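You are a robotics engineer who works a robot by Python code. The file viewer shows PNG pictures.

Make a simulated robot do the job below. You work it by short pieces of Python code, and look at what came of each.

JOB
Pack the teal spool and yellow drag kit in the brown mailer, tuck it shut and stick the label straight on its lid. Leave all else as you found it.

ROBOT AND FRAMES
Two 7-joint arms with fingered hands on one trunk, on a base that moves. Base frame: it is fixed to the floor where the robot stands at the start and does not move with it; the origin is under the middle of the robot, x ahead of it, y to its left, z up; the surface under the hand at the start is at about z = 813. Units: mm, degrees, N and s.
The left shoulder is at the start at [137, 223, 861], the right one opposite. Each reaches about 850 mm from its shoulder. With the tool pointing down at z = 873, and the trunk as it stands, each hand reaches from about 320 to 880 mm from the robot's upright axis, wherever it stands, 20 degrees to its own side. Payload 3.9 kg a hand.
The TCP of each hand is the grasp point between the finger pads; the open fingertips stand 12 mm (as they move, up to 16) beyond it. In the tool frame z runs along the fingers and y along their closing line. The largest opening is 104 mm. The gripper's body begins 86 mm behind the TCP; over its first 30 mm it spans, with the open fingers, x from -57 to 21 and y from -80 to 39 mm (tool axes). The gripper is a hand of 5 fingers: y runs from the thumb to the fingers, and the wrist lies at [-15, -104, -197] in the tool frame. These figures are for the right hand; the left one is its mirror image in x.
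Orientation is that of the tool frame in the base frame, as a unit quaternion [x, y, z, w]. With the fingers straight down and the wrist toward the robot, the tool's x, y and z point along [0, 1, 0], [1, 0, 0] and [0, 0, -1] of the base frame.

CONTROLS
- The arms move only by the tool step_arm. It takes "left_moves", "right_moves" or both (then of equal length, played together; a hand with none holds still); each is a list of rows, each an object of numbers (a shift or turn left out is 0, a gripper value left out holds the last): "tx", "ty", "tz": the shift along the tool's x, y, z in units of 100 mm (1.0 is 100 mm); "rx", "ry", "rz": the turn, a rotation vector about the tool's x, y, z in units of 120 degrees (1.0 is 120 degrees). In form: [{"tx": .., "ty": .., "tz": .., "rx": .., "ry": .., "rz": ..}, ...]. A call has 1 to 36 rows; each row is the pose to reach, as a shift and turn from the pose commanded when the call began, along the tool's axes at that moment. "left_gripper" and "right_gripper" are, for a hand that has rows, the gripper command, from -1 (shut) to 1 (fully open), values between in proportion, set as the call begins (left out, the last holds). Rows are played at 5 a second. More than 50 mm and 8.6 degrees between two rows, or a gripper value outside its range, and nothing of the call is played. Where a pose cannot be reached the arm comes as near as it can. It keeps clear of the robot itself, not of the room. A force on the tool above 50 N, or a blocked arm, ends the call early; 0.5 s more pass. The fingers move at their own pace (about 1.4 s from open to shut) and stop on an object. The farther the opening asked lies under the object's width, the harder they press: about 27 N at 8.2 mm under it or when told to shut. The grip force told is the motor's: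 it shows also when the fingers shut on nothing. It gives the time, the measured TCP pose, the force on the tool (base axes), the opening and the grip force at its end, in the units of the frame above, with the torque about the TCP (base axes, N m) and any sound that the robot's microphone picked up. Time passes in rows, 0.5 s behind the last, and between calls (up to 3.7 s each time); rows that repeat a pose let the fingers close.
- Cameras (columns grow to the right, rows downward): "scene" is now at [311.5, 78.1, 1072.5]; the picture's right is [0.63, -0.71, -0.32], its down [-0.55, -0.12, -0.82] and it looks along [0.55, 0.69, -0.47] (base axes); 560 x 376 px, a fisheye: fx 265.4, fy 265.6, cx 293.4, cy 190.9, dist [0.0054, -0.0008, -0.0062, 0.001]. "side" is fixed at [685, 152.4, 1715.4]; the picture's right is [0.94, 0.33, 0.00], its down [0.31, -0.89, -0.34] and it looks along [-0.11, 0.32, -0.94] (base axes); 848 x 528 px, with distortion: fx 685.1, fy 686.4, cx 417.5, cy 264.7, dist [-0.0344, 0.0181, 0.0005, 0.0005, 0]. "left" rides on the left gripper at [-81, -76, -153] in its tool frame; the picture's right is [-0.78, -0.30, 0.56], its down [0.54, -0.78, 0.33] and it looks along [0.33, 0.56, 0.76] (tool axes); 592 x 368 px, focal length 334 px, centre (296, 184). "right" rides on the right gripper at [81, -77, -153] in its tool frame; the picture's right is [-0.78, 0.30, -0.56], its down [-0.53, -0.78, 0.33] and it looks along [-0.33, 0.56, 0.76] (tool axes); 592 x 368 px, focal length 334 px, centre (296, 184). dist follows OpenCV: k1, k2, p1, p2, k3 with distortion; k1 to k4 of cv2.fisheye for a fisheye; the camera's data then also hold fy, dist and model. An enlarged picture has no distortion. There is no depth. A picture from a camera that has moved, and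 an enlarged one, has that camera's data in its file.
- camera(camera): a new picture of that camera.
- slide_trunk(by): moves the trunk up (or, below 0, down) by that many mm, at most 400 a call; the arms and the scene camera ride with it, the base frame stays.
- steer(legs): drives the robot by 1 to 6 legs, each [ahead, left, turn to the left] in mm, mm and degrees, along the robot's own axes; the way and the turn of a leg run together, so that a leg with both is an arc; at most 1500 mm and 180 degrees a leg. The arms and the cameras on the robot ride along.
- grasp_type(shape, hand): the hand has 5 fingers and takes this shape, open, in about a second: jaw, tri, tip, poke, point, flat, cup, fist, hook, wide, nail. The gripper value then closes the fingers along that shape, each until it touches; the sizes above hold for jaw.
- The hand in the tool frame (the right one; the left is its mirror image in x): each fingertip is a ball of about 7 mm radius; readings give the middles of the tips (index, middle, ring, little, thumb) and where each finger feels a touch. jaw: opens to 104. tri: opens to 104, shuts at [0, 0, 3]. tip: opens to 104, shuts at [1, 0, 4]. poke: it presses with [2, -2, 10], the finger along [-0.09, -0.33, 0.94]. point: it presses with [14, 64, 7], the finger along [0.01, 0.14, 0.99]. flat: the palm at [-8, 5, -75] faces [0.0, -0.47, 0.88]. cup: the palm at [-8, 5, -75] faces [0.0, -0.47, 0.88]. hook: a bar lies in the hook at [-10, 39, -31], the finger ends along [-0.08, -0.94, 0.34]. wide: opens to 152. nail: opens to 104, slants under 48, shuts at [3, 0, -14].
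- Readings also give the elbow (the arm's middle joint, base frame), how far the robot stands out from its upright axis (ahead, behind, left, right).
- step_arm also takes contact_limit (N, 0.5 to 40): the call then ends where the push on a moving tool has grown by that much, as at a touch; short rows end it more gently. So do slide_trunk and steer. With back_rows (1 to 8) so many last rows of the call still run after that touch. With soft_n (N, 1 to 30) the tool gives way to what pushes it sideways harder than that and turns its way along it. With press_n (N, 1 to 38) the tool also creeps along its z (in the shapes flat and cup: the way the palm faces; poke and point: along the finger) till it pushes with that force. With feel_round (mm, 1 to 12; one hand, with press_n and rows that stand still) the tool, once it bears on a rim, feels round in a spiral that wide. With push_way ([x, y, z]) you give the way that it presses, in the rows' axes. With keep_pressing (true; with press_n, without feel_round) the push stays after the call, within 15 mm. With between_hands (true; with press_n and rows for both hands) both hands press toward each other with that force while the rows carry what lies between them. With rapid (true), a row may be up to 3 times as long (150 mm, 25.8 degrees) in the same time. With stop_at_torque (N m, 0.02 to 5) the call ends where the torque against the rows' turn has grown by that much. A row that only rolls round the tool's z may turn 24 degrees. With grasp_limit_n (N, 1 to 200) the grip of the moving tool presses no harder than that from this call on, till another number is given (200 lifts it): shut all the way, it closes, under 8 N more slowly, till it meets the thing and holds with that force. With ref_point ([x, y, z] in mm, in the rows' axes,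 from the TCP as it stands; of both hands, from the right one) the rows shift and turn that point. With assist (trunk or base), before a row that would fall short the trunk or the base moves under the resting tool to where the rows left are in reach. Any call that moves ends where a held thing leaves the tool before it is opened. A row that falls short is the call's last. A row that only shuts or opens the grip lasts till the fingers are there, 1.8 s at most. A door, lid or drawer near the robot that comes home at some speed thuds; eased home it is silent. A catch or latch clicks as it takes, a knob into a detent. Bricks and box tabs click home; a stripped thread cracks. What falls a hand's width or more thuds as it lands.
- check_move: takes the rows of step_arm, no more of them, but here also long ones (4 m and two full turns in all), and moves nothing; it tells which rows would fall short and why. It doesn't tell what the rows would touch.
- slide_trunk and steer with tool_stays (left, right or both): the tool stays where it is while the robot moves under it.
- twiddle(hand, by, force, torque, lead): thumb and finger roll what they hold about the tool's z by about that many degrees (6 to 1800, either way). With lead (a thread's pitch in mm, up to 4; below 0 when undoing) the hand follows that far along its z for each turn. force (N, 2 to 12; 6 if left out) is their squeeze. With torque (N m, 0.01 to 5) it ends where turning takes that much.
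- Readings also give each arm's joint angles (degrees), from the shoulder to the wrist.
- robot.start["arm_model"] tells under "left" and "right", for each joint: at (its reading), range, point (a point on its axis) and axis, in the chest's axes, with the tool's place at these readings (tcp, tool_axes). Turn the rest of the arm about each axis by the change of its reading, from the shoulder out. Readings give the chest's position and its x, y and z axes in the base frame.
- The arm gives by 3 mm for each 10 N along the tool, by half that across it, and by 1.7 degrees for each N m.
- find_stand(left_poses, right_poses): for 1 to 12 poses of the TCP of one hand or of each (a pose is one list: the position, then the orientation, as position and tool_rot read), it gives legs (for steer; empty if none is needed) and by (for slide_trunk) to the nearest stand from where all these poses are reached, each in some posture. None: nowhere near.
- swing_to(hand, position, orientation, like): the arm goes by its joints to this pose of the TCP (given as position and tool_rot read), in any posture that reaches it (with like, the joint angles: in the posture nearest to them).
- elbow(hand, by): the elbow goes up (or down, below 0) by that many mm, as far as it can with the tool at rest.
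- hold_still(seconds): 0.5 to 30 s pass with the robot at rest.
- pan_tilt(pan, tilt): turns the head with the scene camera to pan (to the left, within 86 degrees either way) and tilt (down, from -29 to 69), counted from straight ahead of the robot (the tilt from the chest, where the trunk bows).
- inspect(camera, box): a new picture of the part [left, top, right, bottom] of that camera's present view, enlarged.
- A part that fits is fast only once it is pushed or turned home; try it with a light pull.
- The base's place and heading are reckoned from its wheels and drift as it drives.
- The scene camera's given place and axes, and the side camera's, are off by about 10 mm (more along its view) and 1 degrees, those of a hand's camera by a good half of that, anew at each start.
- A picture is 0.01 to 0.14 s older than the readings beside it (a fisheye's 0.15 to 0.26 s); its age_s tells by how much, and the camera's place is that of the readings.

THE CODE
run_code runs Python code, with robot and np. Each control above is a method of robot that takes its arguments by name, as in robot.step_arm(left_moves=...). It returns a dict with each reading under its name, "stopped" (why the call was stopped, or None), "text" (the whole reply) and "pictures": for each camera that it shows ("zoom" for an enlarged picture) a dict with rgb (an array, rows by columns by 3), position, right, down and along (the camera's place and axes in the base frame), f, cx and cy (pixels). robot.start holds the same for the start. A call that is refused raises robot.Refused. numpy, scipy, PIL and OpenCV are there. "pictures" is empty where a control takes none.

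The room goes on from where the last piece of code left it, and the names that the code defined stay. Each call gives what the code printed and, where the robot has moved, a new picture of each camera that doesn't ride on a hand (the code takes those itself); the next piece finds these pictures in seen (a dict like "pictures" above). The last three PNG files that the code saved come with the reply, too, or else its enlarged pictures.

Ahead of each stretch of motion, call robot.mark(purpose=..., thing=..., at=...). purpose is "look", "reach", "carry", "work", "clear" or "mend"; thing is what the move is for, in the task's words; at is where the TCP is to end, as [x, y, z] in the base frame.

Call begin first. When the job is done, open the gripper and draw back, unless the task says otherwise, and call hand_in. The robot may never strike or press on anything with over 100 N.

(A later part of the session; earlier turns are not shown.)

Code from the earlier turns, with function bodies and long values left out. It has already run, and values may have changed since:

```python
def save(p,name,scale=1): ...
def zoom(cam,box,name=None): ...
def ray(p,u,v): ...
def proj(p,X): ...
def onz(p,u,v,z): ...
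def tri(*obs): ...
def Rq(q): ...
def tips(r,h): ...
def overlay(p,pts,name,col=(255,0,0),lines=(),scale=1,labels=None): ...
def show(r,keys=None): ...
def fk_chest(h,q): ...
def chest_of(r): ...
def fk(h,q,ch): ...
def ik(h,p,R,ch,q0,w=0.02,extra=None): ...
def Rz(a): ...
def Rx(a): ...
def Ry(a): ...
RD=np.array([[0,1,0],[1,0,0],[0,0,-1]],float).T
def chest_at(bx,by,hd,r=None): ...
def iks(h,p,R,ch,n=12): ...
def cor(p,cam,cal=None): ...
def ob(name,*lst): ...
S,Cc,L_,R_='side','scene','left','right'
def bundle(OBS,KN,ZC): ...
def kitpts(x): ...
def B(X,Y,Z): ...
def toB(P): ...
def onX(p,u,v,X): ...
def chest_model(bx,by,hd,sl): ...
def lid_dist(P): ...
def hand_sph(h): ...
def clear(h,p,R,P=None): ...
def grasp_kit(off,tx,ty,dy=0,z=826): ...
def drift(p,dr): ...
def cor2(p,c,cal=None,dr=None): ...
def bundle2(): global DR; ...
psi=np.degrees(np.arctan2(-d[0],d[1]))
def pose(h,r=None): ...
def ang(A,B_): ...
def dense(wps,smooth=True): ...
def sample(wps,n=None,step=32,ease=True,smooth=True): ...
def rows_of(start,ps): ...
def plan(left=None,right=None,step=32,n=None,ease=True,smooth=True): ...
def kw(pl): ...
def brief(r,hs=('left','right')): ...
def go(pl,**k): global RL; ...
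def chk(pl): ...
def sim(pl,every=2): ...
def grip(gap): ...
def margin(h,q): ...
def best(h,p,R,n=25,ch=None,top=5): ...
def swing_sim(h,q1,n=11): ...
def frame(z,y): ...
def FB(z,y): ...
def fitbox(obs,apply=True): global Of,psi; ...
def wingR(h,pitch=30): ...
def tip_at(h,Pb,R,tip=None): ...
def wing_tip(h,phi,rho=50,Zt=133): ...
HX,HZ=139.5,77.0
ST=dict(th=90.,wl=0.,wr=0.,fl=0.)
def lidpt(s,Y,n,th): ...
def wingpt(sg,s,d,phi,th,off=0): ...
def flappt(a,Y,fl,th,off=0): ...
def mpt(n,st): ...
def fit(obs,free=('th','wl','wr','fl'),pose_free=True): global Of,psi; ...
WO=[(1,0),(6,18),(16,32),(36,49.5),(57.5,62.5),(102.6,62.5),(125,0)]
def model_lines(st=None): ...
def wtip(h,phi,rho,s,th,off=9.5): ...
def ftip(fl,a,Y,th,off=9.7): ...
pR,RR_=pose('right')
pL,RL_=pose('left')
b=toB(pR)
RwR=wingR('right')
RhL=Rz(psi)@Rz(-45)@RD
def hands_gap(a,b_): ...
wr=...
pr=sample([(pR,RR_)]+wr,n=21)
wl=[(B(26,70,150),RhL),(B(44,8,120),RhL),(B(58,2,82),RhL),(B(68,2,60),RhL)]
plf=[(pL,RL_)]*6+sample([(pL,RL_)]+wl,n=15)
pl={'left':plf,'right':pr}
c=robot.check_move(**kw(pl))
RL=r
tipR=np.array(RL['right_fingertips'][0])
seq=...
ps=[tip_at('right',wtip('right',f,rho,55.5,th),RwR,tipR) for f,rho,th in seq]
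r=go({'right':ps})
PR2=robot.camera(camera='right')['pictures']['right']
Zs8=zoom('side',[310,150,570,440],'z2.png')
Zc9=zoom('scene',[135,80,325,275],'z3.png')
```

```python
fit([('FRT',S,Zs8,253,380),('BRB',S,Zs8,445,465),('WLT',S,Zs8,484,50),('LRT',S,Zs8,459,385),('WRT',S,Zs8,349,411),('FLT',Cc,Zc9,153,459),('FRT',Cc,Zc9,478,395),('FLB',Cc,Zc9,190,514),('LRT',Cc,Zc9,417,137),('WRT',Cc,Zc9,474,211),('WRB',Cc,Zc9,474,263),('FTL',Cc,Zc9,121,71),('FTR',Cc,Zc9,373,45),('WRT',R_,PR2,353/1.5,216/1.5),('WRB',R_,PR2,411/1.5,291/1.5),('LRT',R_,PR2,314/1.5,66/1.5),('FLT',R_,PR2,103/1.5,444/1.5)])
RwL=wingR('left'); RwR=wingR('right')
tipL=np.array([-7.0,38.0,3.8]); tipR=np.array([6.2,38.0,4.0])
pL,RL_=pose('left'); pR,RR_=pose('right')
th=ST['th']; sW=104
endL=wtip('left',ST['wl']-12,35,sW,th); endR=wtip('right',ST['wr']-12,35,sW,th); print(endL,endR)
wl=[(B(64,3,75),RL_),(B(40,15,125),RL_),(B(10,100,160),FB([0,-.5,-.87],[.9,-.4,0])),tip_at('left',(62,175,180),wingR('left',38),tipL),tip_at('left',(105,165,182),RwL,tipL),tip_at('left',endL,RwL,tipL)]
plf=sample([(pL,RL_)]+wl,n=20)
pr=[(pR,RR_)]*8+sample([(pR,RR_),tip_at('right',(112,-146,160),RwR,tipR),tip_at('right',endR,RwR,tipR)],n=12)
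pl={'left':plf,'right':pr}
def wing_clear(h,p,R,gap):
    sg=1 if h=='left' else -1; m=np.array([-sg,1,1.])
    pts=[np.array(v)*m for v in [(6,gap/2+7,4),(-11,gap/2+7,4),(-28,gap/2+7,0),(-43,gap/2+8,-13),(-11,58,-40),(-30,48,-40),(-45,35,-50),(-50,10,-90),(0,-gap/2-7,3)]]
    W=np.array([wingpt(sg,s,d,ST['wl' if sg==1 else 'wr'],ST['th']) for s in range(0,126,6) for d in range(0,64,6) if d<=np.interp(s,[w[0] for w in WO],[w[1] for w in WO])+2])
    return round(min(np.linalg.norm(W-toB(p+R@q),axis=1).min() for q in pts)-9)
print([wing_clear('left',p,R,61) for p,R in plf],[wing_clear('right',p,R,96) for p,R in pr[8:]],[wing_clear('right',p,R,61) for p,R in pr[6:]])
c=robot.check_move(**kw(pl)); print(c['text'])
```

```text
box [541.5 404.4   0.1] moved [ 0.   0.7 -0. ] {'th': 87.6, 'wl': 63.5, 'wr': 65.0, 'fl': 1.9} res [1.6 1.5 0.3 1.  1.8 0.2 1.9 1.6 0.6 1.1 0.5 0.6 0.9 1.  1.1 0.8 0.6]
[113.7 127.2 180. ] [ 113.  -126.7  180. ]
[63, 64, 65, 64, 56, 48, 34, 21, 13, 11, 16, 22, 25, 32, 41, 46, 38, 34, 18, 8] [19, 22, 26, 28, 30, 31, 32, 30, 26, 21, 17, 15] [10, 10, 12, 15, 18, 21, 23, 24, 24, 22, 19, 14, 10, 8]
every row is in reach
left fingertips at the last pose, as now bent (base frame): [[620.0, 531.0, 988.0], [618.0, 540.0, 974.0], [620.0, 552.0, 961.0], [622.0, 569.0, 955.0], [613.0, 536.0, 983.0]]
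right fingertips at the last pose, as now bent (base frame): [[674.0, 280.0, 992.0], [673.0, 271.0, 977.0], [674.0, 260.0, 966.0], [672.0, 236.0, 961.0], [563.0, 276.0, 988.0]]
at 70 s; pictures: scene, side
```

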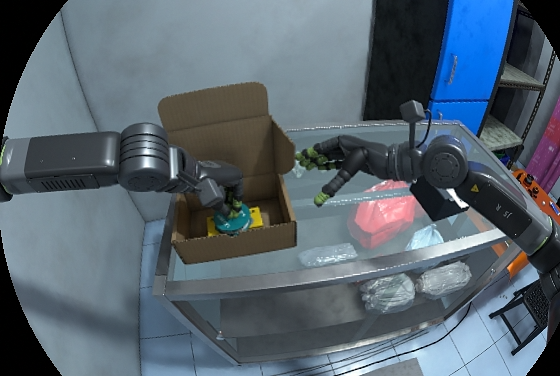

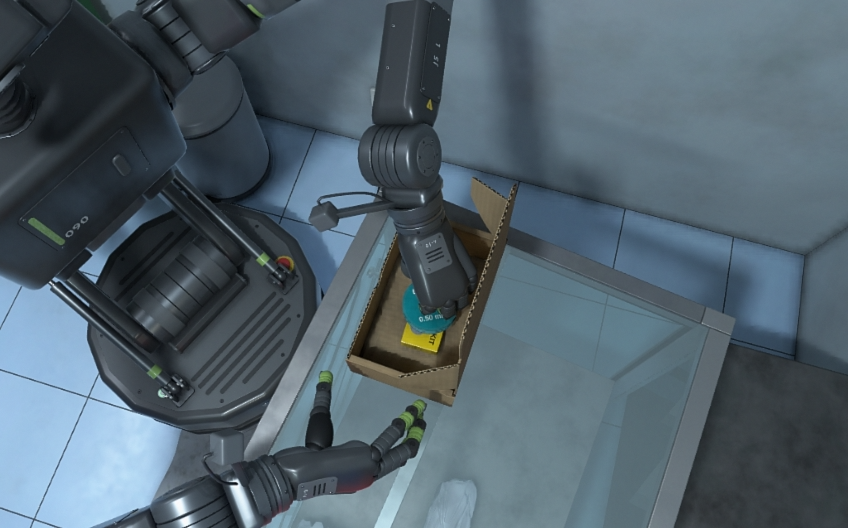

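```python
sW=102
endL=wtip('left',ST['wl']-11,35,sW,th); endR=wtip('right',ST['wr']-11,35,sW,th)
wl=[(B(64,3,75),RL_),(B(38,15,125),RL_),(B(4,100,160),FB([0,-.5,-.87],[.9,-.4,0]))]
robot.mark(purpose='reach',thing='side flaps of the brown mailer',at=[float(v) for v in tip_at('left',endL,RwL,tipL)[0]])
r=go(plan(left=wl,step=34))
pl=plan(left=[tip_at('left',(62,172,178),wingR('left',38),tipL),tip_at('left',(103,162,180),RwL,tipL),tip_at('left',endL,RwL,tipL)],
        right=[tip_at('right',(110,-150,160),RwR,tipR),tip_at('right',endR,RwR,tipR)],n=10)
print([wing_clear('left',p,R,61) for p,R in pl['left']],[wing_clear('right',p,R,61) for p,R in pl['right']])
r=go(pl,left_gripper=grip(61),right_gripper=grip(61))
print(r['left_fingertips'],r['right_fingertips']); print(toB(tips(r,'left')),toB(tips(r,'right')))
Zs8=zoom('side',[310,150,570,440]); overlay(cor(Zs8,'side'),[tips(r,'left')[0],tips(r,'right')[0]],'z1.png',lines=model_lines())
Zc9=zoom('scene',[135,80,325,275]); overlay(cor(Zc9,'scene'),[tips(r,'left')[0],tips(r,'right')[0]],'z2.png',lines=model_lines())
```

```text
t 72.7 stopped: None
left pos [545.9, 504.1, 968.7] B [  4.6  99.7 155.7] F [-0.7, 0.9, 0.5] gap 0.0 gf 12.3 q [-11.3, 83.0, 50.3, 139.7, 86.5, -62.4, 58.5] elb [333.7, 893.9, 995.9]
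  | left joints allow a turn about the tool's z of: [220.0, -160.0]
[18, 28, 32, 37, 41, 43, 35, 31, 17, 7] [12, 18, 22, 25, 27, 27, 23, 16, 10, 7]
t 75.1 stopped: None
left pos [615.6, 537.9, 986.2] B [ 74.4 133.3 173.2] F [0.0, 0.0, -0.6] gap 59.4 gf 0.1 q [-9.3, 70.9, 44.3, 126.9, 91.9, -52.0, 67.2] elb [309.1, 890.9, 929.3]
right pos [616.4, 272.1, 987.4] B [  74.6 -132.5  174.4] F [-0.7, 0.0, -0.3] gap 60.8 gf 0.0 q [93.0, 33.5, -69.0, 96.1, -83.4, 41.0, -121.8] elb [273.8, -79.5, 990.3]
  | left joints allow a turn about the tool's z of: [210.0, -150.0]
  | right joints allow a turn about the tool's z of: [130.0, -30.0]
[[-6.2, 37.3, 3.7], [10.6, 37.9, 4.4], [27.8, 37.7, 0.2], [42.7, 40.4, -12.5], [0.3, -37.9, 3.9]] [[5.8, 36.3, 4.1], [-11.3, 37.0, 4.5], [-27.5, 37.8, 0.3], [-41.1, 36.7, -10.8], [0.4, -37.9, 2.3]]
[[111.7 126.8 176.5]
 [112.3 134.6 161.6]
 [112.1 146.9 148.8]
 [114.8 165.4 142.3]
 [ 36.5 130.2 171.2]] [[ 110.9 -126.   177.3]
 [ 111.6 -134.1  162.3]
 [ 112.4 -145.9  150.3]
 [ 111.3 -162.2  144. ]
 [  36.7 -130.4  173.7]]
at 75 s; pictures: scene, side, z1.png, z2.png
```

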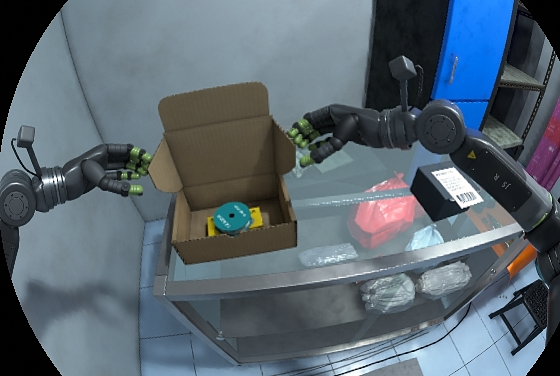

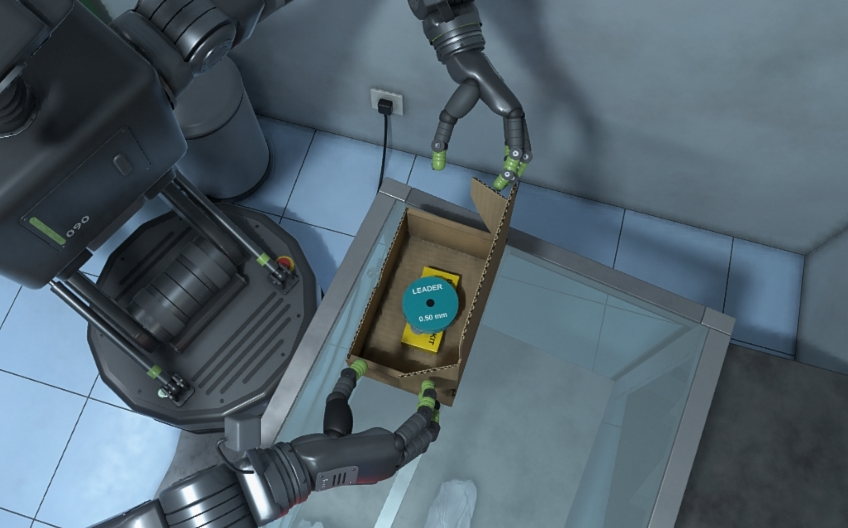

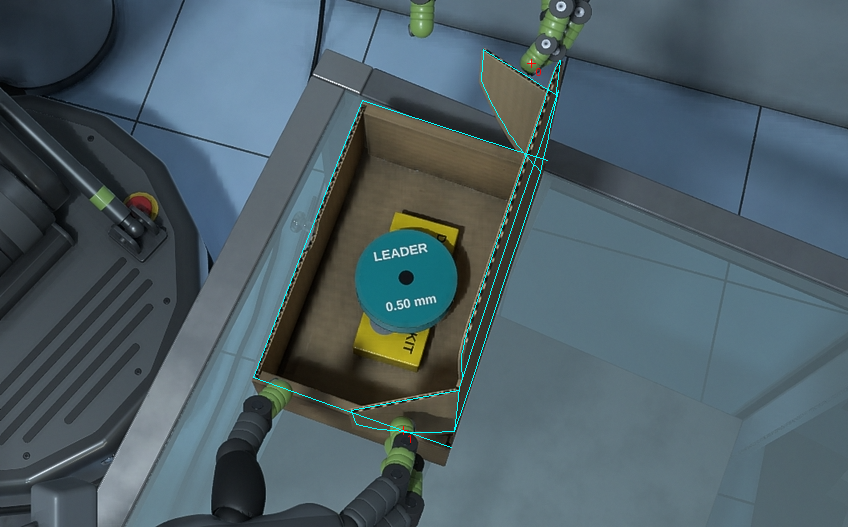

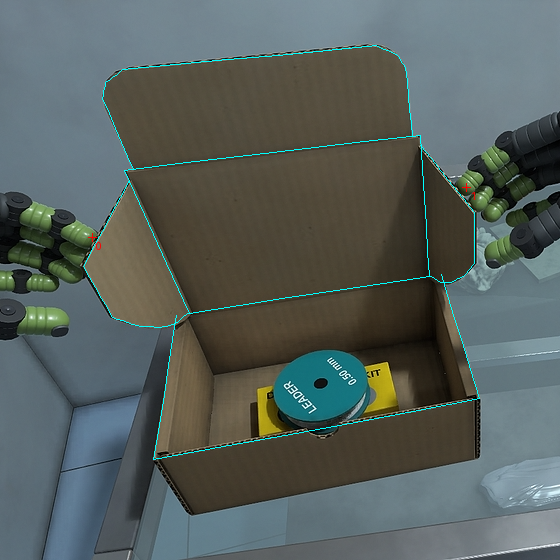

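```python
tipL=np.array([-6.5,37.5,3.8]); tipR=np.array([5.9,36.6,4.1])
seq=[(63,33.5,87.5),(74,32,87),(85,30.5,86.5),(95,29,86),(104,28,85),(105,28,81),(105,28,77),(105,28,73),(105,28,69),(105,28,65),(105,28,65),(105,28,65)]
pl={'left':[tip_at('left',wtip('left',f,rho,101,t_),RwL,tipL) for f,rho,t_ in seq],'right':[tip_at('right',wtip('right',f,rho,101,t_),RwR,tipR) for f,rho,t_ in seq]}
c=robot.check_move(**kw(pl)); print(c['text'][:60])
robot.mark(purpose='work',thing='side flaps and lid of the brown mailer',at=[float(v) for v in pl['right'][-1][0]])
r=go(pl); print(toB(tips(r,'left'))[0],toB(tips(r,'right'))[0],wtip('left',105,28,101,65))
st=dict(ST,wl=105,wr=105,th=65)
Zs8=zoom('side',[310,150,570,440]); overlay(cor(Zs8,'side'),[tips(r,'left')[0],tips(r,'right')[0]],'z1.png',lines=model_lines(st))
Zc9=zoom('scene',[135,80,325,275]); overlay(cor(Zc9,'scene'),[tips(r,'left')[0],tips(r,'right')[0]],'z2.png',lines=model_lines(st))
```

```text
every row is in reach
left fingertips at the last pose, as n
t 77.6 stopped: None
left pos [573.1, 512.1, 967.5] B [ 31.9 107.6 154.5] F [-0.4, 1.4, 0.5] gap 59.7 gf 0.1 q [-11.9, 65.5, 44.7, 137.9, 82.3, -52.5, 75.9] elb [290.8, 888.1, 906.1]
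right pos [575.1, 298.2, 968.1] B [  33.3 -106.3  155.1] F [-0.3, -0.3, 0.2] gap 60.8 gf 0.0 q [92.9, 37.1, -73.7, 107.6, -93.5, 35.9, -108.9] elb [263.5, -90.4, 989.2]
  | left_mean force: [-0.46, 1.07, 0.3]
  | left_touch: [[-9.9, 39.1, 10.9], -, -, -, -]
  | right_mean force: [-0.11, -0.55, -0.16]
  | right_touch: [[9.6, 39.6, 12.1], -, -, -, -]
  | left joints allow a turn about the tool's z of: [230.0, -150.0]
  | right joints allow a turn about the tool's z of: [360.0, -30.0]
[ 68.6 100.9 158.2] [ 69.6 -99.8 158.1] [ 70.1  99.9 156.1]
at 78 s; pictures: scene, side, z1.png, z2.png
```

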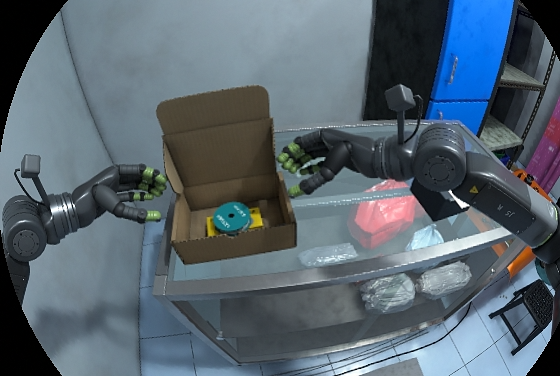

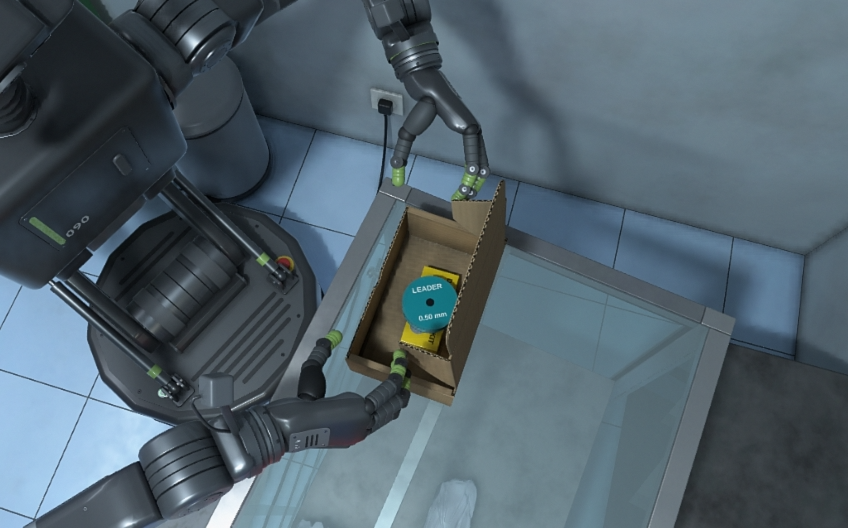

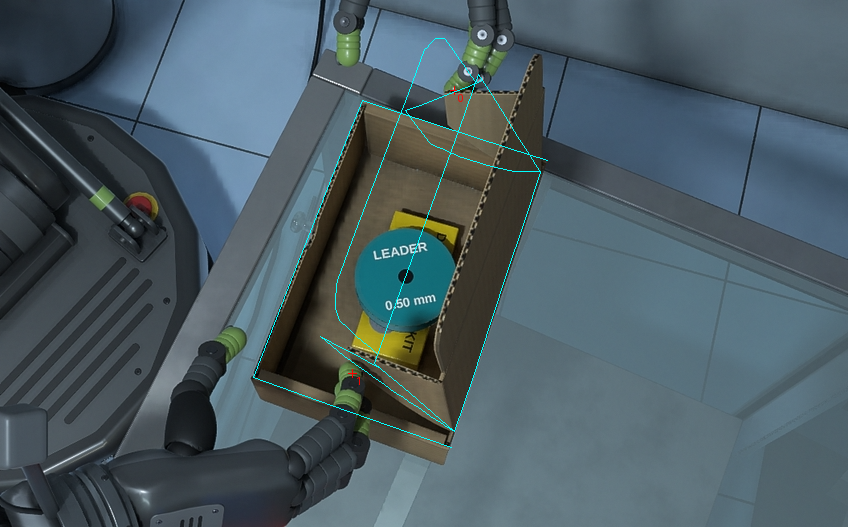

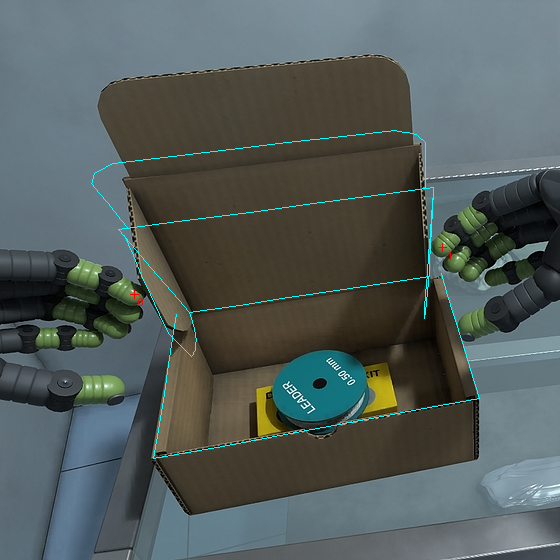

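```python
fit([('FRT',S,Zs8,252,379),('BRB',S,Zs8,444,464),('FLT',S,Zs8,362,102),('WLT',S,Zs8,445,93),('LRT',S,Zs8,441,379),('WRT',S,Zs8,351,351),('FLT',Cc,Zc9,153,459),('FRT',Cc,Zc9,478,396),('FLB',Cc,Zc9,190,514),('LRT',Cc,Zc9,420,145),('LLT',Cc,Zc9,123,180),('FTL',Cc,Zc9,118,81),('FTR',Cc,Zc9,375,55)])
def lidco(P,th):
    t=np.radians(th); x,z=P[0]-HX,P[2]-HZ
    return np.array([-x*np.cos(t)+z*np.sin(t),P[1],x*np.sin(t)+z*np.cos(t)])
print('tips s,Y,n',lidco(toB(tips(RL,'left'))[0],ST['th']),lidco(toB(tips(RL,'right'))[0],ST['th']))
THL=np.array([0.3,-37.9,3.3]); THR=np.array([0.3,-37.9,2.8])
def thumbR(yaw,pitch): return Rz(psi)@Rz(yaw)@Ry(-pitch)@RD
ch=chest_of(RL)
for yaw in (0,15,30,45):
    q=np.array(RL['right_joint angles']); p0,R0_=pose('right'); prev=(p0,R0_)
    for P,pit in [((-48,25,130),25),((-48,25,87),30),((-14,25,58),45),((-5,25,100),50),((-5,25,100),22)]:
        tgt=tip_at('right',P,thumbR(yaw,pit),THR)
        for p,R in sample([prev,tgt],n=4,ease=False): q,e=ik('right',p,R,ch,q)
        prev=tgt
        print(yaw,P,pit,q.round(),round(e,1),fk('right',q,ch)[2][[3,5]].round().tolist())
```

```text
box [541.6 404.9   0.2] moved [0.1 0.4 0. ] {'th': 82.9, 'wl': 97.0, 'wr': 96.9, 'fl': -0.6} res [1.7 2.3 1.1 0.6 0.6 0.  0.1 1.3 1.5 0.6 0.8 0.5 1.6]
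tips s,Y,n [ 89.3 100.4 -60.5] [  89.1 -100.3  -59.5]
0 (-48, 25, 130) 25 [ 121.   -5.  -89.  114. -134.   93.  -79.] 0.0 [[372.0, 114.0, 1133.0], [349.0, 414.0, 1096.0]]
0 (-48, 25, 87) 30 [ 118.   -7.  -97.  117. -144.   95.  -72.] 0.0 [[380.0, 123.0, 1113.0], [336.0, 414.0, 1040.0]]
0 (-14, 25, 58) 45 [ 118.  -13. -111.  116. -161.   98.  -59.] 0.0 [[384.0, 151.0, 1109.0], [339.0, 414.0, 965.0]]
0 (-5, 25, 100) 50 [ 123.  -12. -109.  116. -161.   99.  -60.] 0.0 [[376.0, 151.0, 1136.0], [341.0, 414.0, 991.0]]
0 (-5, 25, 100) 22 [ 122.   -6.  -96.  105. -132.   82.  -80.] 0.0 [[373.0, 119.0, 1134.0], [400.0, 414.0, 1074.0]]
15 (-48, 25, 130) 25 [ 117.    1.  -87.  117. -137.   80.  -90.] 0.0 [[368.0, 75.0, 1115.0], [358.0, 377.0, 1096.0]]
15 (-48, 25, 87) 30 [ 113.    1.  -94.  121. -151.   81.  -84.] 0.0 [[376.0, 76.0, 1086.0], [345.0, 374.0, 1040.0]]
15 (-14, 25, 58) 45 [ 145.  -20. -128.  120. -161.   74.  -29.] 2.8 [[324.0, 213.0, 1226.0], [349.0, 369.0, 968.0]]
15 (-5, 25, 100) 50 [ 153.  -20. -127.  121. -161.   74.  -25.] 2.2 [[298.0, 222.0, 1254.0], [351.0, 367.0, 993.0]]
15 (-5, 25, 100) 22 [ 163.  -18. -129.  108. -133.   30.  -45.] 0.0 [[257.0, 228.0, 1287.0], [409.0, 379.0, 1074.0]]
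30 (-48, 25, 130) 25 [ 113.    7.  -86.  118. -136.   64. -104.] 0.0 [[361.0, 41.0, 1093.0], [376.0, 344.0, 1096.0]]
30 (-48, 25, 87) 30 [ 106.    8.  -91.  122. -152.   65.  -99.] 0.0 [[365.0, 35.0, 1050.0], [365.0, 337.0, 1040.0]]
30 (-14, 25, 58) 45 [  43.   -3.  -48.  119. -161.   59. -169.] 24.2 [[250.0, 139.0, 755.0], [395.0, 293.0, 971.0]]
30 (-5, 25, 100) 50 [  46.   -5.  -45.  120. -161.   59. -169.] 23.2 [[265.0, 145.0, 765.0], [396.0, 291.0, 997.0]]
30 (-5, 25, 100) 22 [  93.    3.  -74.  108. -140.   71. -126.] 0.0 [[375.0, 64.0, 982.0], [426.0, 348.0, 1074.0]]
45 (-48, 25, 130) 25 [ 110.   12.  -85.  115. -127.   49. -123.] 0.0 [[353.0, 18.0, 1077.0], [402.0, 316.0, 1096.0]]
45 (-48, 25, 87) 30 [ 101.   13.  -86.  119. -143.   48. -118.] 0.0 [[352.0, 8.0, 1022.0], [393.0, 307.0, 1040.0]]
45 (-14, 25, 58) 45 [  71.   14.  -72.  117. -161.   40. -136.] 0.0 [[309.0, 16.0, 865.0], [405.0, 285.0, 965.0]]
45 (-5, 25, 100) 50 [  72.   14.  -69.  118. -161.   39. -135.] 0.0 [[315.0, 17.0, 874.0], [409.0, 280.0, 991.0]]
45 (-5, 25, 100) 22 [  93.    6.  -73.  105. -127.   58. -143.] 0.0 [[368.0, 46.0, 982.0], [451.0, 322.0, 1074.0]]
at 78 s; pictures: none, as the robot has not moved
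```

```python
def nvec(th): t=np.radians(th); return np.array([np.sin(t),0,np.cos(t)])
Yv=np.array([0,1.,0])
def cornerR(th,gam=40,lead=18,sg=1):
    g=np.radians(gam); n=nvec(th-lead)
    return FB(-np.sin(g)*n-np.cos(g)*sg*Yv,np.cos(g)*n-np.sin(g)*sg*Yv)
FTL_=np.array([[-6.5,37.5,3.8],[10.6,37.9,4.4],[27.8,37.7,0.2],[42.7,40.4,-12.5],[0.3,-37.9,3.5]])
def corner_pose(th,Yi,ni=9.7,s=116,**k): return tip_at('left',lidpt(s,Yi,ni,th),cornerR(th,**k),FTL_[0])
def ltips(p,R,th): return np.array([lidco(toB(p+R@t),th) for t in FTL_])
print(ltips(*corner_pose(87,48),87))
pre=corner_pose(87,90,ni=21); print(ltips(*pre,87))
wl=[tip_at('left',(78,135,160),RwL,FTL_[0]),tip_at('left',(112,158,175),cornerR(87,20,10),FTL_[0]),tip_at('left',(152,135,192),cornerR(87),FTL_[0]),pre]
plf=sample([pose('left')]+wl,n=13)
pr=sample([pose('right'),tip_at('right',wtip('right',92,47,90,85),RwR,tipR),tip_at('right',wtip('right',84,44,92,87),RwR,tipR)],n=5); pr=pr+[pr[-1]]*8
pl={'left':plf,'right':pr}
for p,R in plf: print(ltips(p,R,87)[[0,2,4]].round().tolist())
arc=[corner_pose(t_,48) for t_ in range(87,36,-7)]+[corner_pose(38,70)]+[corner_pose(t_,72,lead=18-(38-t_)*0.3) for t_ in range(31,-1,-6)]
sim({'left':plf+[corner_pose(87,70,15)]+arc},2)
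c=robot.check_move(**kw({'left':plf+[corner_pose(87,70,15)]+arc})); print(c['text'][:300])
```

```text
[[116.   48.    9.7]
 [ 99.7  47.3  14.9]
 [ 84.1  50.6  22.6]
 [ 73.1  58.6  37. ]
 [ 91.7  96.7 -42.9]]
[[116.   90.   21. ]
 [ 99.7  89.3  26.2]
 [ 84.1  92.6  33.9]
 [ 73.1 100.6  48.3]
 [ 91.7 138.7 -31.6]]
[[85.0, 116.0, -63.0], [58.0, 136.0, -64.0], [83.0, 119.0, -138.0]]
[[86.0, 136.0, -56.0], [58.0, 156.0, -57.0], [84.0, 140.0, -132.0]]
[[89.0, 144.0, -50.0], [59.0, 162.0, -49.0], [84.0, 154.0, -125.0]]
[[91.0, 151.0, -44.0], [59.0, 165.0, -41.0], [83.0, 164.0, -118.0]]
[[93.0, 155.0, -39.0], [61.0, 167.0, -34.0], [83.0, 173.0, -111.0]]
[[95.0, 158.0, -33.0], [62.0, 166.0, -27.0], [82.0, 179.0, -104.0]]
[[98.0, 158.0, -25.0], [65.0, 163.0, -19.0], [81.0, 183.0, -95.0]]
[[101.0, 155.0, -15.0], [68.0, 159.0, -7.0], [81.0, 186.0, -81.0]]
[[107.0, 149.0, 1.0], [74.0, 152.0, 12.0], [85.0, 187.0, -60.0]]
[[112.0, 141.0, 15.0], [80.0, 144.0, 27.0], [88.0, 186.0, -41.0]]
[[115.0, 129.0, 20.0], [83.0, 131.0, 32.0], [91.0, 177.0, -33.0]]
[[116.0, 104.0, 21.0], [84.0, 107.0, 34.0], [92.0, 153.0, -32.0]]
[[116.0, 90.0, 21.0], [84.0, 93.0, 34.0], [92.0, 139.0, -32.0]]
left 0 [576.4 527.4 968.2] q [-12.  63.  47. 135.  86. -54.  71.] e 0.0 elb [283. 886. 899.] (55, 8, 216)
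left 2 [589.7 558.6 970.4] q [ -9.  58.  47. 126. 100. -56.  52.] e 0.0 elb [275. 873. 869.] (44, 8, 221)
left 4 [602.4 573.3 971.7] q [  0.  52.  40. 115. 115. -60.  34.] e 0.0 elb [289. 848. 836.] (31, 8, 219)
left 6 [617.9 579.3 973.5] q [ 12.  47.  32. 102. 125. -68.  21.] e 0.0 elb [320. 818. 812.] (15, 8, 210)
left 8 [649.1 576.5 981.6] q [ 31.  50.  18.  85. 129. -81.  12.] e 0.0 elb [388. 799. 837.] (15, 8, 192)
left 10 [672.  560.8 990.2] q [ 50.  48.   5.  71. 126. -93.   7.] e 0.0 elb [445. 768. 867.] (38, 8, 169)
left 12 [673.5 522.2 991.5] q [ 51.  45.   3.  75. 124. -88.   9.] e 0.0 elb [451. 754. 860.] (9, 11, 134)
left 14 [662.3 480.2 990.9] q [ 49.  42.   1.  81. 122. -83.  11.] e 0.0 elb [449. 742. 847.] (-10, 10, 94)
left 16 [638.5 480.1 983.4] q [ 45.  42.   6.  89. 120. -82.   2.] e 0.0 elb [435. 747. 834.] (7, 4, 90)
left 18 [617.2 480.1 970.3] q [ 39.  41.  10.  96. 118. -81.  -9.] e 0.0 elb [418. 749. 818.] (-8, 5, 92)
left 20 [599.6 480.  952.5] q [ 34.  39.  15. 102. 116. -82. -21.] e 0.0 elb [400. 747. 801.] (-1, 5, 98)
left 22 [592.5 502.  942.1] q [ 31.  39.  20. 103. 118. -84. -28.] e 0.0 elb [385. 753. 794.] (11, 6, 122)
left 24 [581.2 504.  920.8] q [ 26.  36.  23. 106. 116. -86. -38.] e 0.0 elb [366. 748. 778.] (31, 6, 131)
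left 26 [575.4 504.  899. ] q [ 23.  33.  26. 108. 115. -87. -47.] e 0.0 elb [349. 741. 764.] (46, 6, 137)
left 28 [574.2 504.  876.2] q [ 20.  30.  27. 109. 113. -88. -58.] e 0.0 elb [334. 732. 753.] (57, 6, 142)
every row is in reach
left fingertips at the last pose, as now bent (base frame): [[566.0, 476.0, 900.0], [583.0, 475.0, 902.0], [600.0, 478.0, 906.0], [614.0, 486.0, 917.0], [578.0, 525.0, 843.0]]
at 78 s; pictures: scene, side
```

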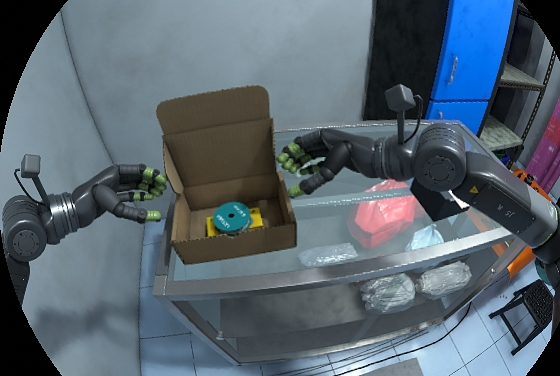

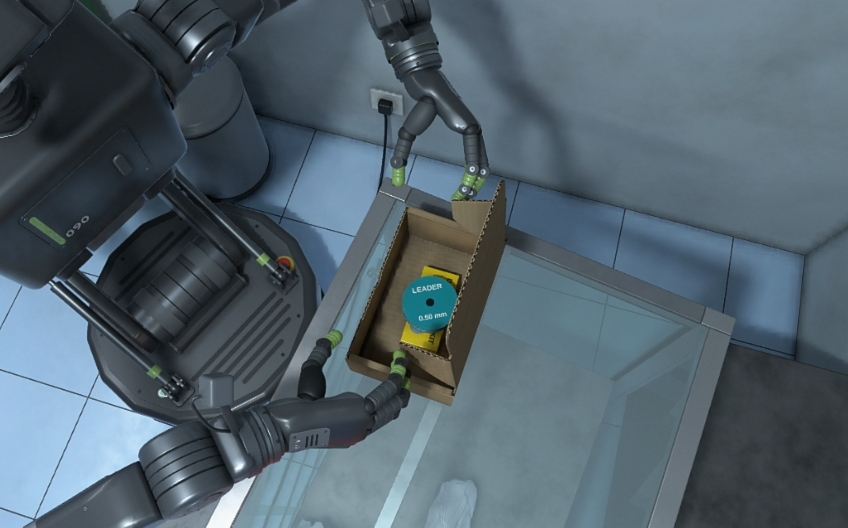

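```python
plf2=plf+[corner_pose(87,Yi,ni) for Yi,ni in[(79,18),(68,15),(58,12.5),(49,10.5)]]+[corner_pose(t_,48) for t_ in (84,80,76,72,72)]
pr2=pr+[tip_at('right',wtip('right',f,rho,92,87),RwR,tipR) for f,rho in[(84,44),(88,43.5),(96,42.3),(103,41)]]+[tip_at('right',wtip('right',104,41,92,t_),RwR,tipR) for t_ in (84,80,76,72,72)]
pl={'left':plf2,'right':pr2}
c=robot.check_move(**kw(pl)); print(c['text'][:60])
if c['text'].startswith('every row'):
    robot.mark(purpose='work',thing='side flaps and lid of the brown mailer',at=[float(v) for v in plf2[-1][0]])
    r=go(pl)
    print([lidco(toB(t),72) for t in tips(r,'left')[[0,4]]],lidco(toB(tips(r,'right')[0]),72))
    st=dict(ST,wl=104,wr=104,th=72)
    Zs8=zoom('side',[310,150,570,440]); overlay(cor(Zs8,'side'),[],'z1.png',lines=model_lines(st))
    Zc9=zoom('scene',[135,80,325,275]); overlay(cor(Zc9,'scene'),[],'z2.png',lines=model_lines(st))
```

```text
every row is in reach
left fingertips at the last pose, as n
t 82.5 stopped: None
left pos [639.1, 479.5, 980.6] B [ 97.7  74.4 167.6] F [0.8, 0.3, 0.3] gap 54.7 gf 2.6 q [43.4, 46.9, 1.1, 90.1, 125.7, -76.6, -2.0] elb [429.0, 770.0, 846.2]
right pos [575.0, 301.7, 960.8] B [  33.1 -103.3  147.8] F [-0.2, -0.7, 0.2] gap 60.9 gf 0.1 q [92.2, 36.5, -74.0, 107.9, -95.8, 35.7, -107.9] elb [261.7, -93.9, 987.6]
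  | left_touch: [[-7.7, 34.0, 6.8], -, -, -, [0.2, -28.6, 5.9]]
  | right_touch: [[10.9, 39.4, 12.1], -, -, -, -]
  | left joints allow a turn about the tool's z of: [70.0, -160.0]
  | right joints allow a turn about the tool's z of: [360.0, -30.0]
[array([113.4,  46.6,  11.7]), array([ 89.7,  94.3, -38.8])] [ 91.5 -96.2 -42.5]
at 83 s; pictures: scene, side, z1.png, z2.png
```

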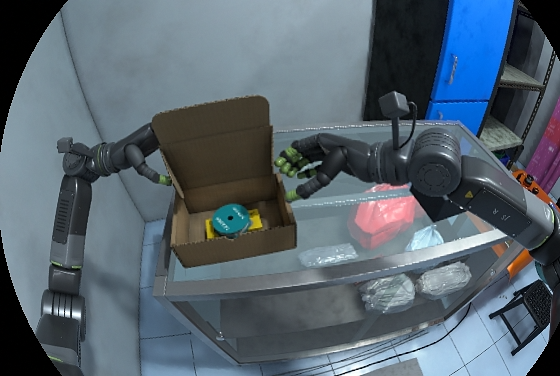

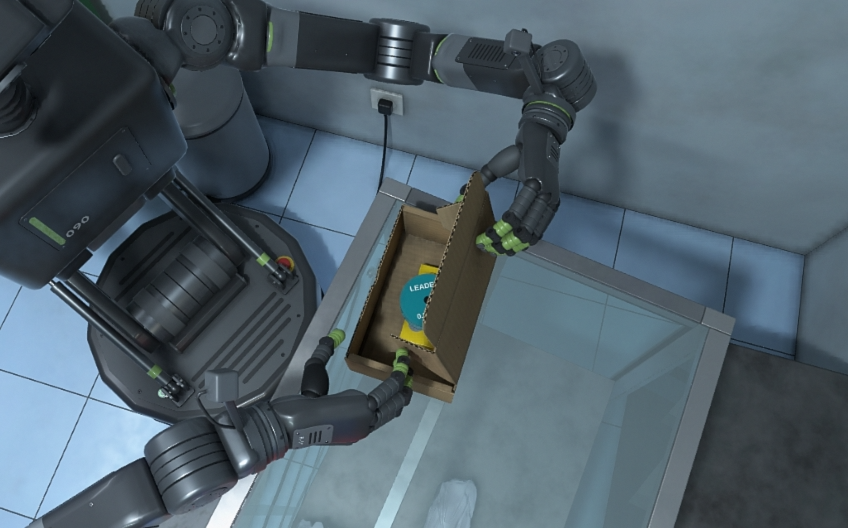

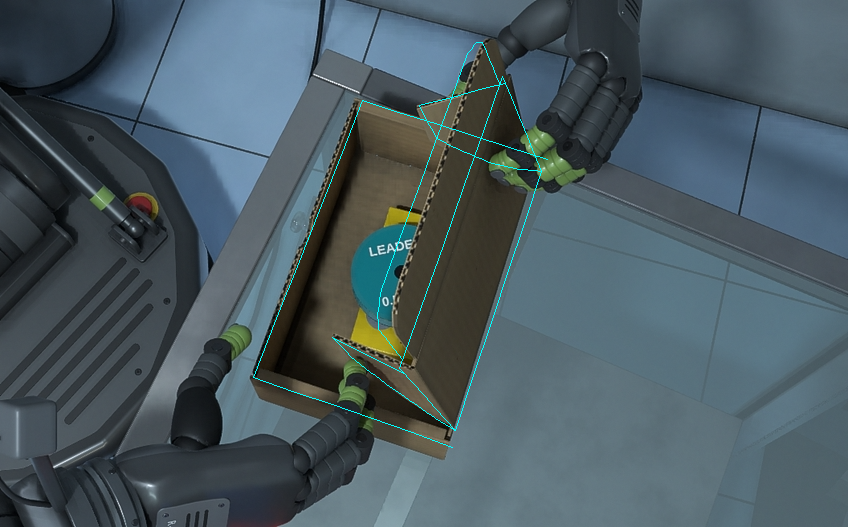

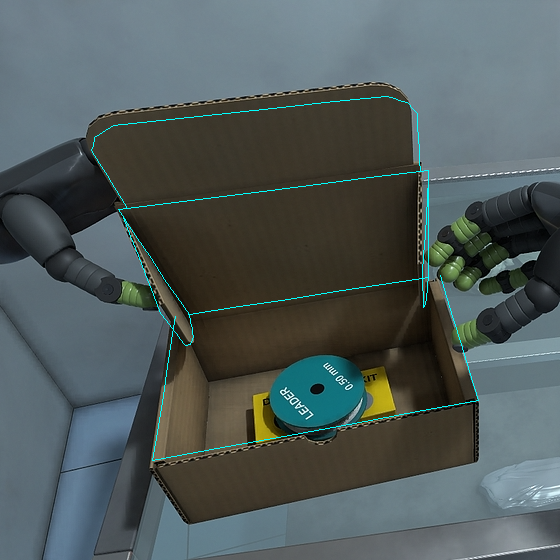

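```python
Zs9=zoom('side',[325,165,525,290],'z1.png'); Zs10=zoom('side',[320,300,520,425],'z2.png')
PR2=robot.camera(camera='right')['pictures']['right']; save(PR2,'z3.png',1.5)
```

```text
at 83 s; pictures: z1.png, z2.png, z3.png
```

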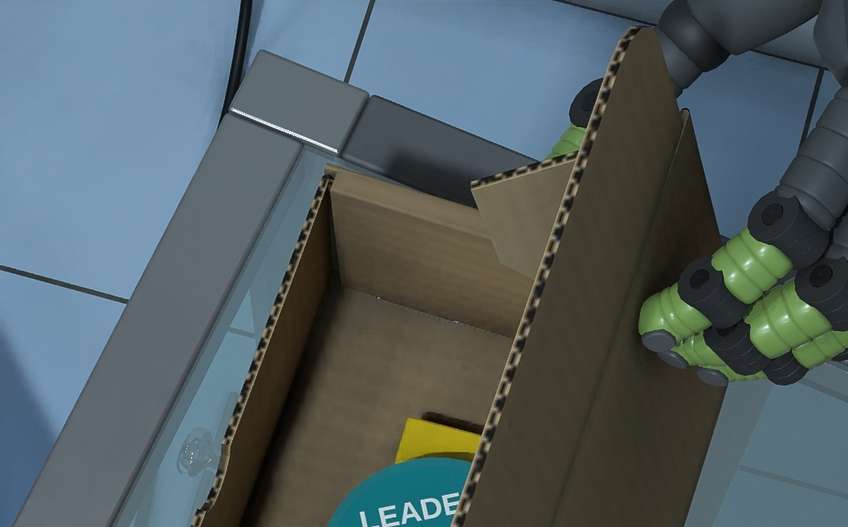

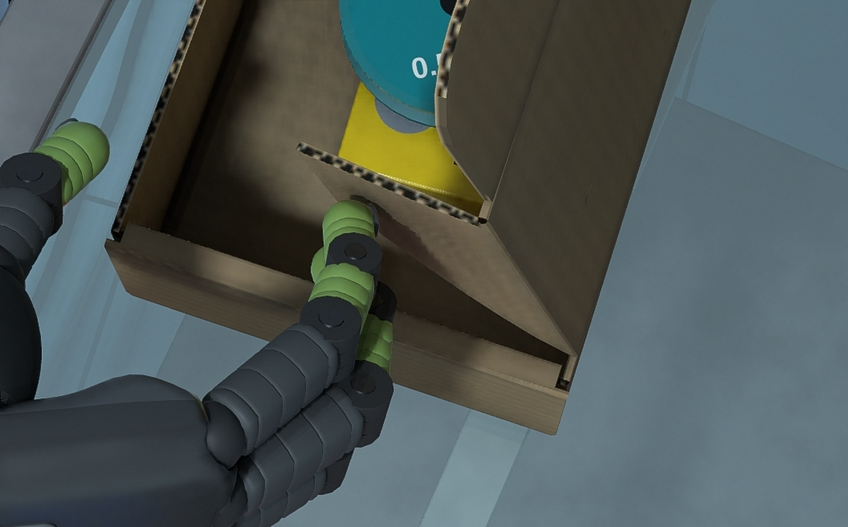

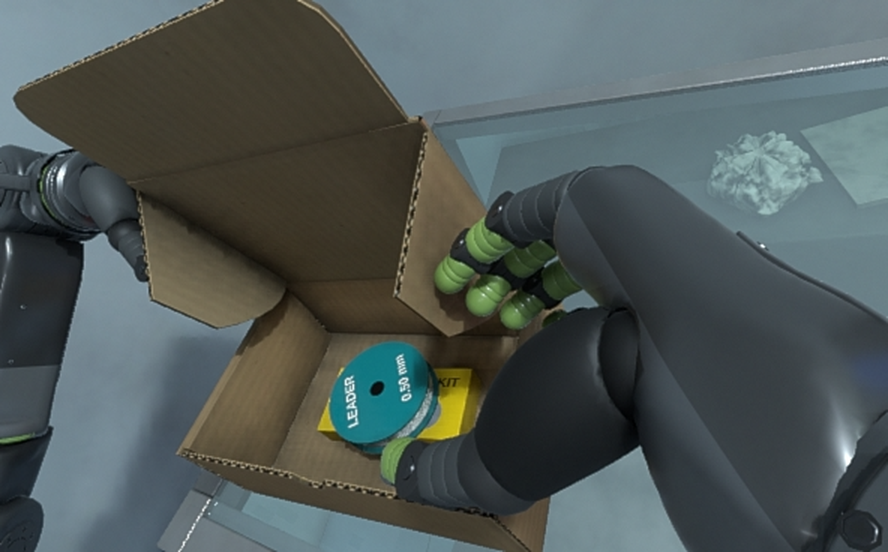

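```python
fit([('FLT',S,Zs9,326,165),('WLT',S,Zs9,472,185),('LLT',S,Zs9,686,111),('FRT',S,Zs10,106,241),('FRB',S,Zs10,128,293),('BRB',S,Zs10,556,435),('BRT',S,Zs10,569,393),('WRT',S,Zs10,299,147),('LRT',S,Zs10,484,219),('FLT',Cc,Zc9,150,467),('FRT',Cc,Zc9,478,400),('FLB',Cc,Zc9,188,523),('FTR',Cc,Zc9,379,83),('FLT',R_,PR2,178/1.5,453/1.5),('WLT',R_,PR2,151/1.5,297/1.5),('WLB',R_,PR2,217/1.5,328/1.5),('WRT',R_,PR2,397/1.5,295/1.5),('WRB',R_,PR2,447/1.5,335/1.5),('LRT',R_,PR2,419/1.5,118/1.5)])
th=ST['th']
print(RL['left_fingertips']); print([lidco(toB(t),th) for t in tips(RL,'left')[[0,4]]],lidco(toB(tips(RL,'right')[0]),th))
print(ang(pose('left')[1],cornerR(th)),[lidco(toB(pose('left')[0]+pose('left')[1]@t),th) for t in FTL_[[0,4]]])
```

```text
box [536.9 405.4   1.2] moved [-4.7  0.5  1. ] {'th': 76.1, 'wl': 106.8, 'wr': 103.3, 'fl': -0.4} res [0.9 2.6 1.1 0.7 1.2 1.1 0.6 1.8 1.  1.8 1.9 2.2 0.7 1.1 1.2 1.6 0.9 1.7 1.2]
[[-6.3, 38.4, 4.2], [11.5, 33.2, 3.5], [28.4, 31.2, 0.0], [42.9, 32.9, -12.8], [0.5, -34.7, 3.0]]
[array([112.7,  43.9,   8.9]), array([ 85.2,  92.3, -39. ])] [ 87.5 -98.1 -46.1]
4.321328281978541 [array([112.7,  44.8,   8.4]), array([ 84.3,  94.1, -41.6])]
at 83 s; pictures: none, as the robot has not moved
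```

```python
ths=[72,68,64,60,56,52,48]
plf=[corner_pose(t_,45,8.6,s=112.5-min(i+1,4)*0.7,lead=22-i*0.6) for i,t_ in enumerate(ths)]
pr=[tip_at('right',wtip('right',103,44-i*0.5,88+i*0.7,t_),RwR,tipR) for i,t_ in enumerate(ths)]
pl={'left':plf,'right':pr}
c=robot.check_move(**kw(pl)); print(c['text'][:60])
robot.mark(purpose='work',thing='lid of the brown mailer',at=[float(v) for v in plf[-1][0]])
r=go(pl)
st=dict(ST,th=48)
Zs8=zoom('side',[310,150,570,440]); overlay(cor(Zs8,'side'),[],'z1.png',lines=model_lines(st))
Zc9=zoom('scene',[135,80,325,275]); overlay(cor(Zc9,'scene'),[],'z2.png',lines=model_lines(st))
PR2=robot.camera(camera='right')['pictures']['right']; save(PR2,'z3.png',1.5)
```

```text
every row is in reach
left fingertips at the last pose, as n
t 84.6 stopped: None
left pos [598.9, 479.0, 952.5] B [ 63.5  72.4 139.5] F [1.7, 0.7, 2.4] gap 55.7 gf 0.5 q [31.5, 45.6, 10.5, 102.9, 122.2, -74.0, -21.1] elb [391.9, 779.2, 821.5]
right pos [548.7, 301.1, 927.0] B [   9.7 -104.5  114. ] F [-0.6, -0.8, -0.2] gap 60.8 gf 0.1 q [87.7, 40.0, -75.4, 113.8, -102.3, 32.9, -103.7] elb [240.6, -102.8, 966.5]
  | left_touch: [[-9.7, 34.6, 7.1], -, -, -, [0.9, -29.4, 7.2]]
  | right_touch: [[10.8, 41.1, 10.8], -, -, -, -]
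  | left joints allow a turn about the tool's z of: [130.0, -220.0]
  | right joints allow a turn about the tool's z of: [360.0, -10.0]
at 85 s; pictures: scene, side, z1.png, z2.png, z3.png
```

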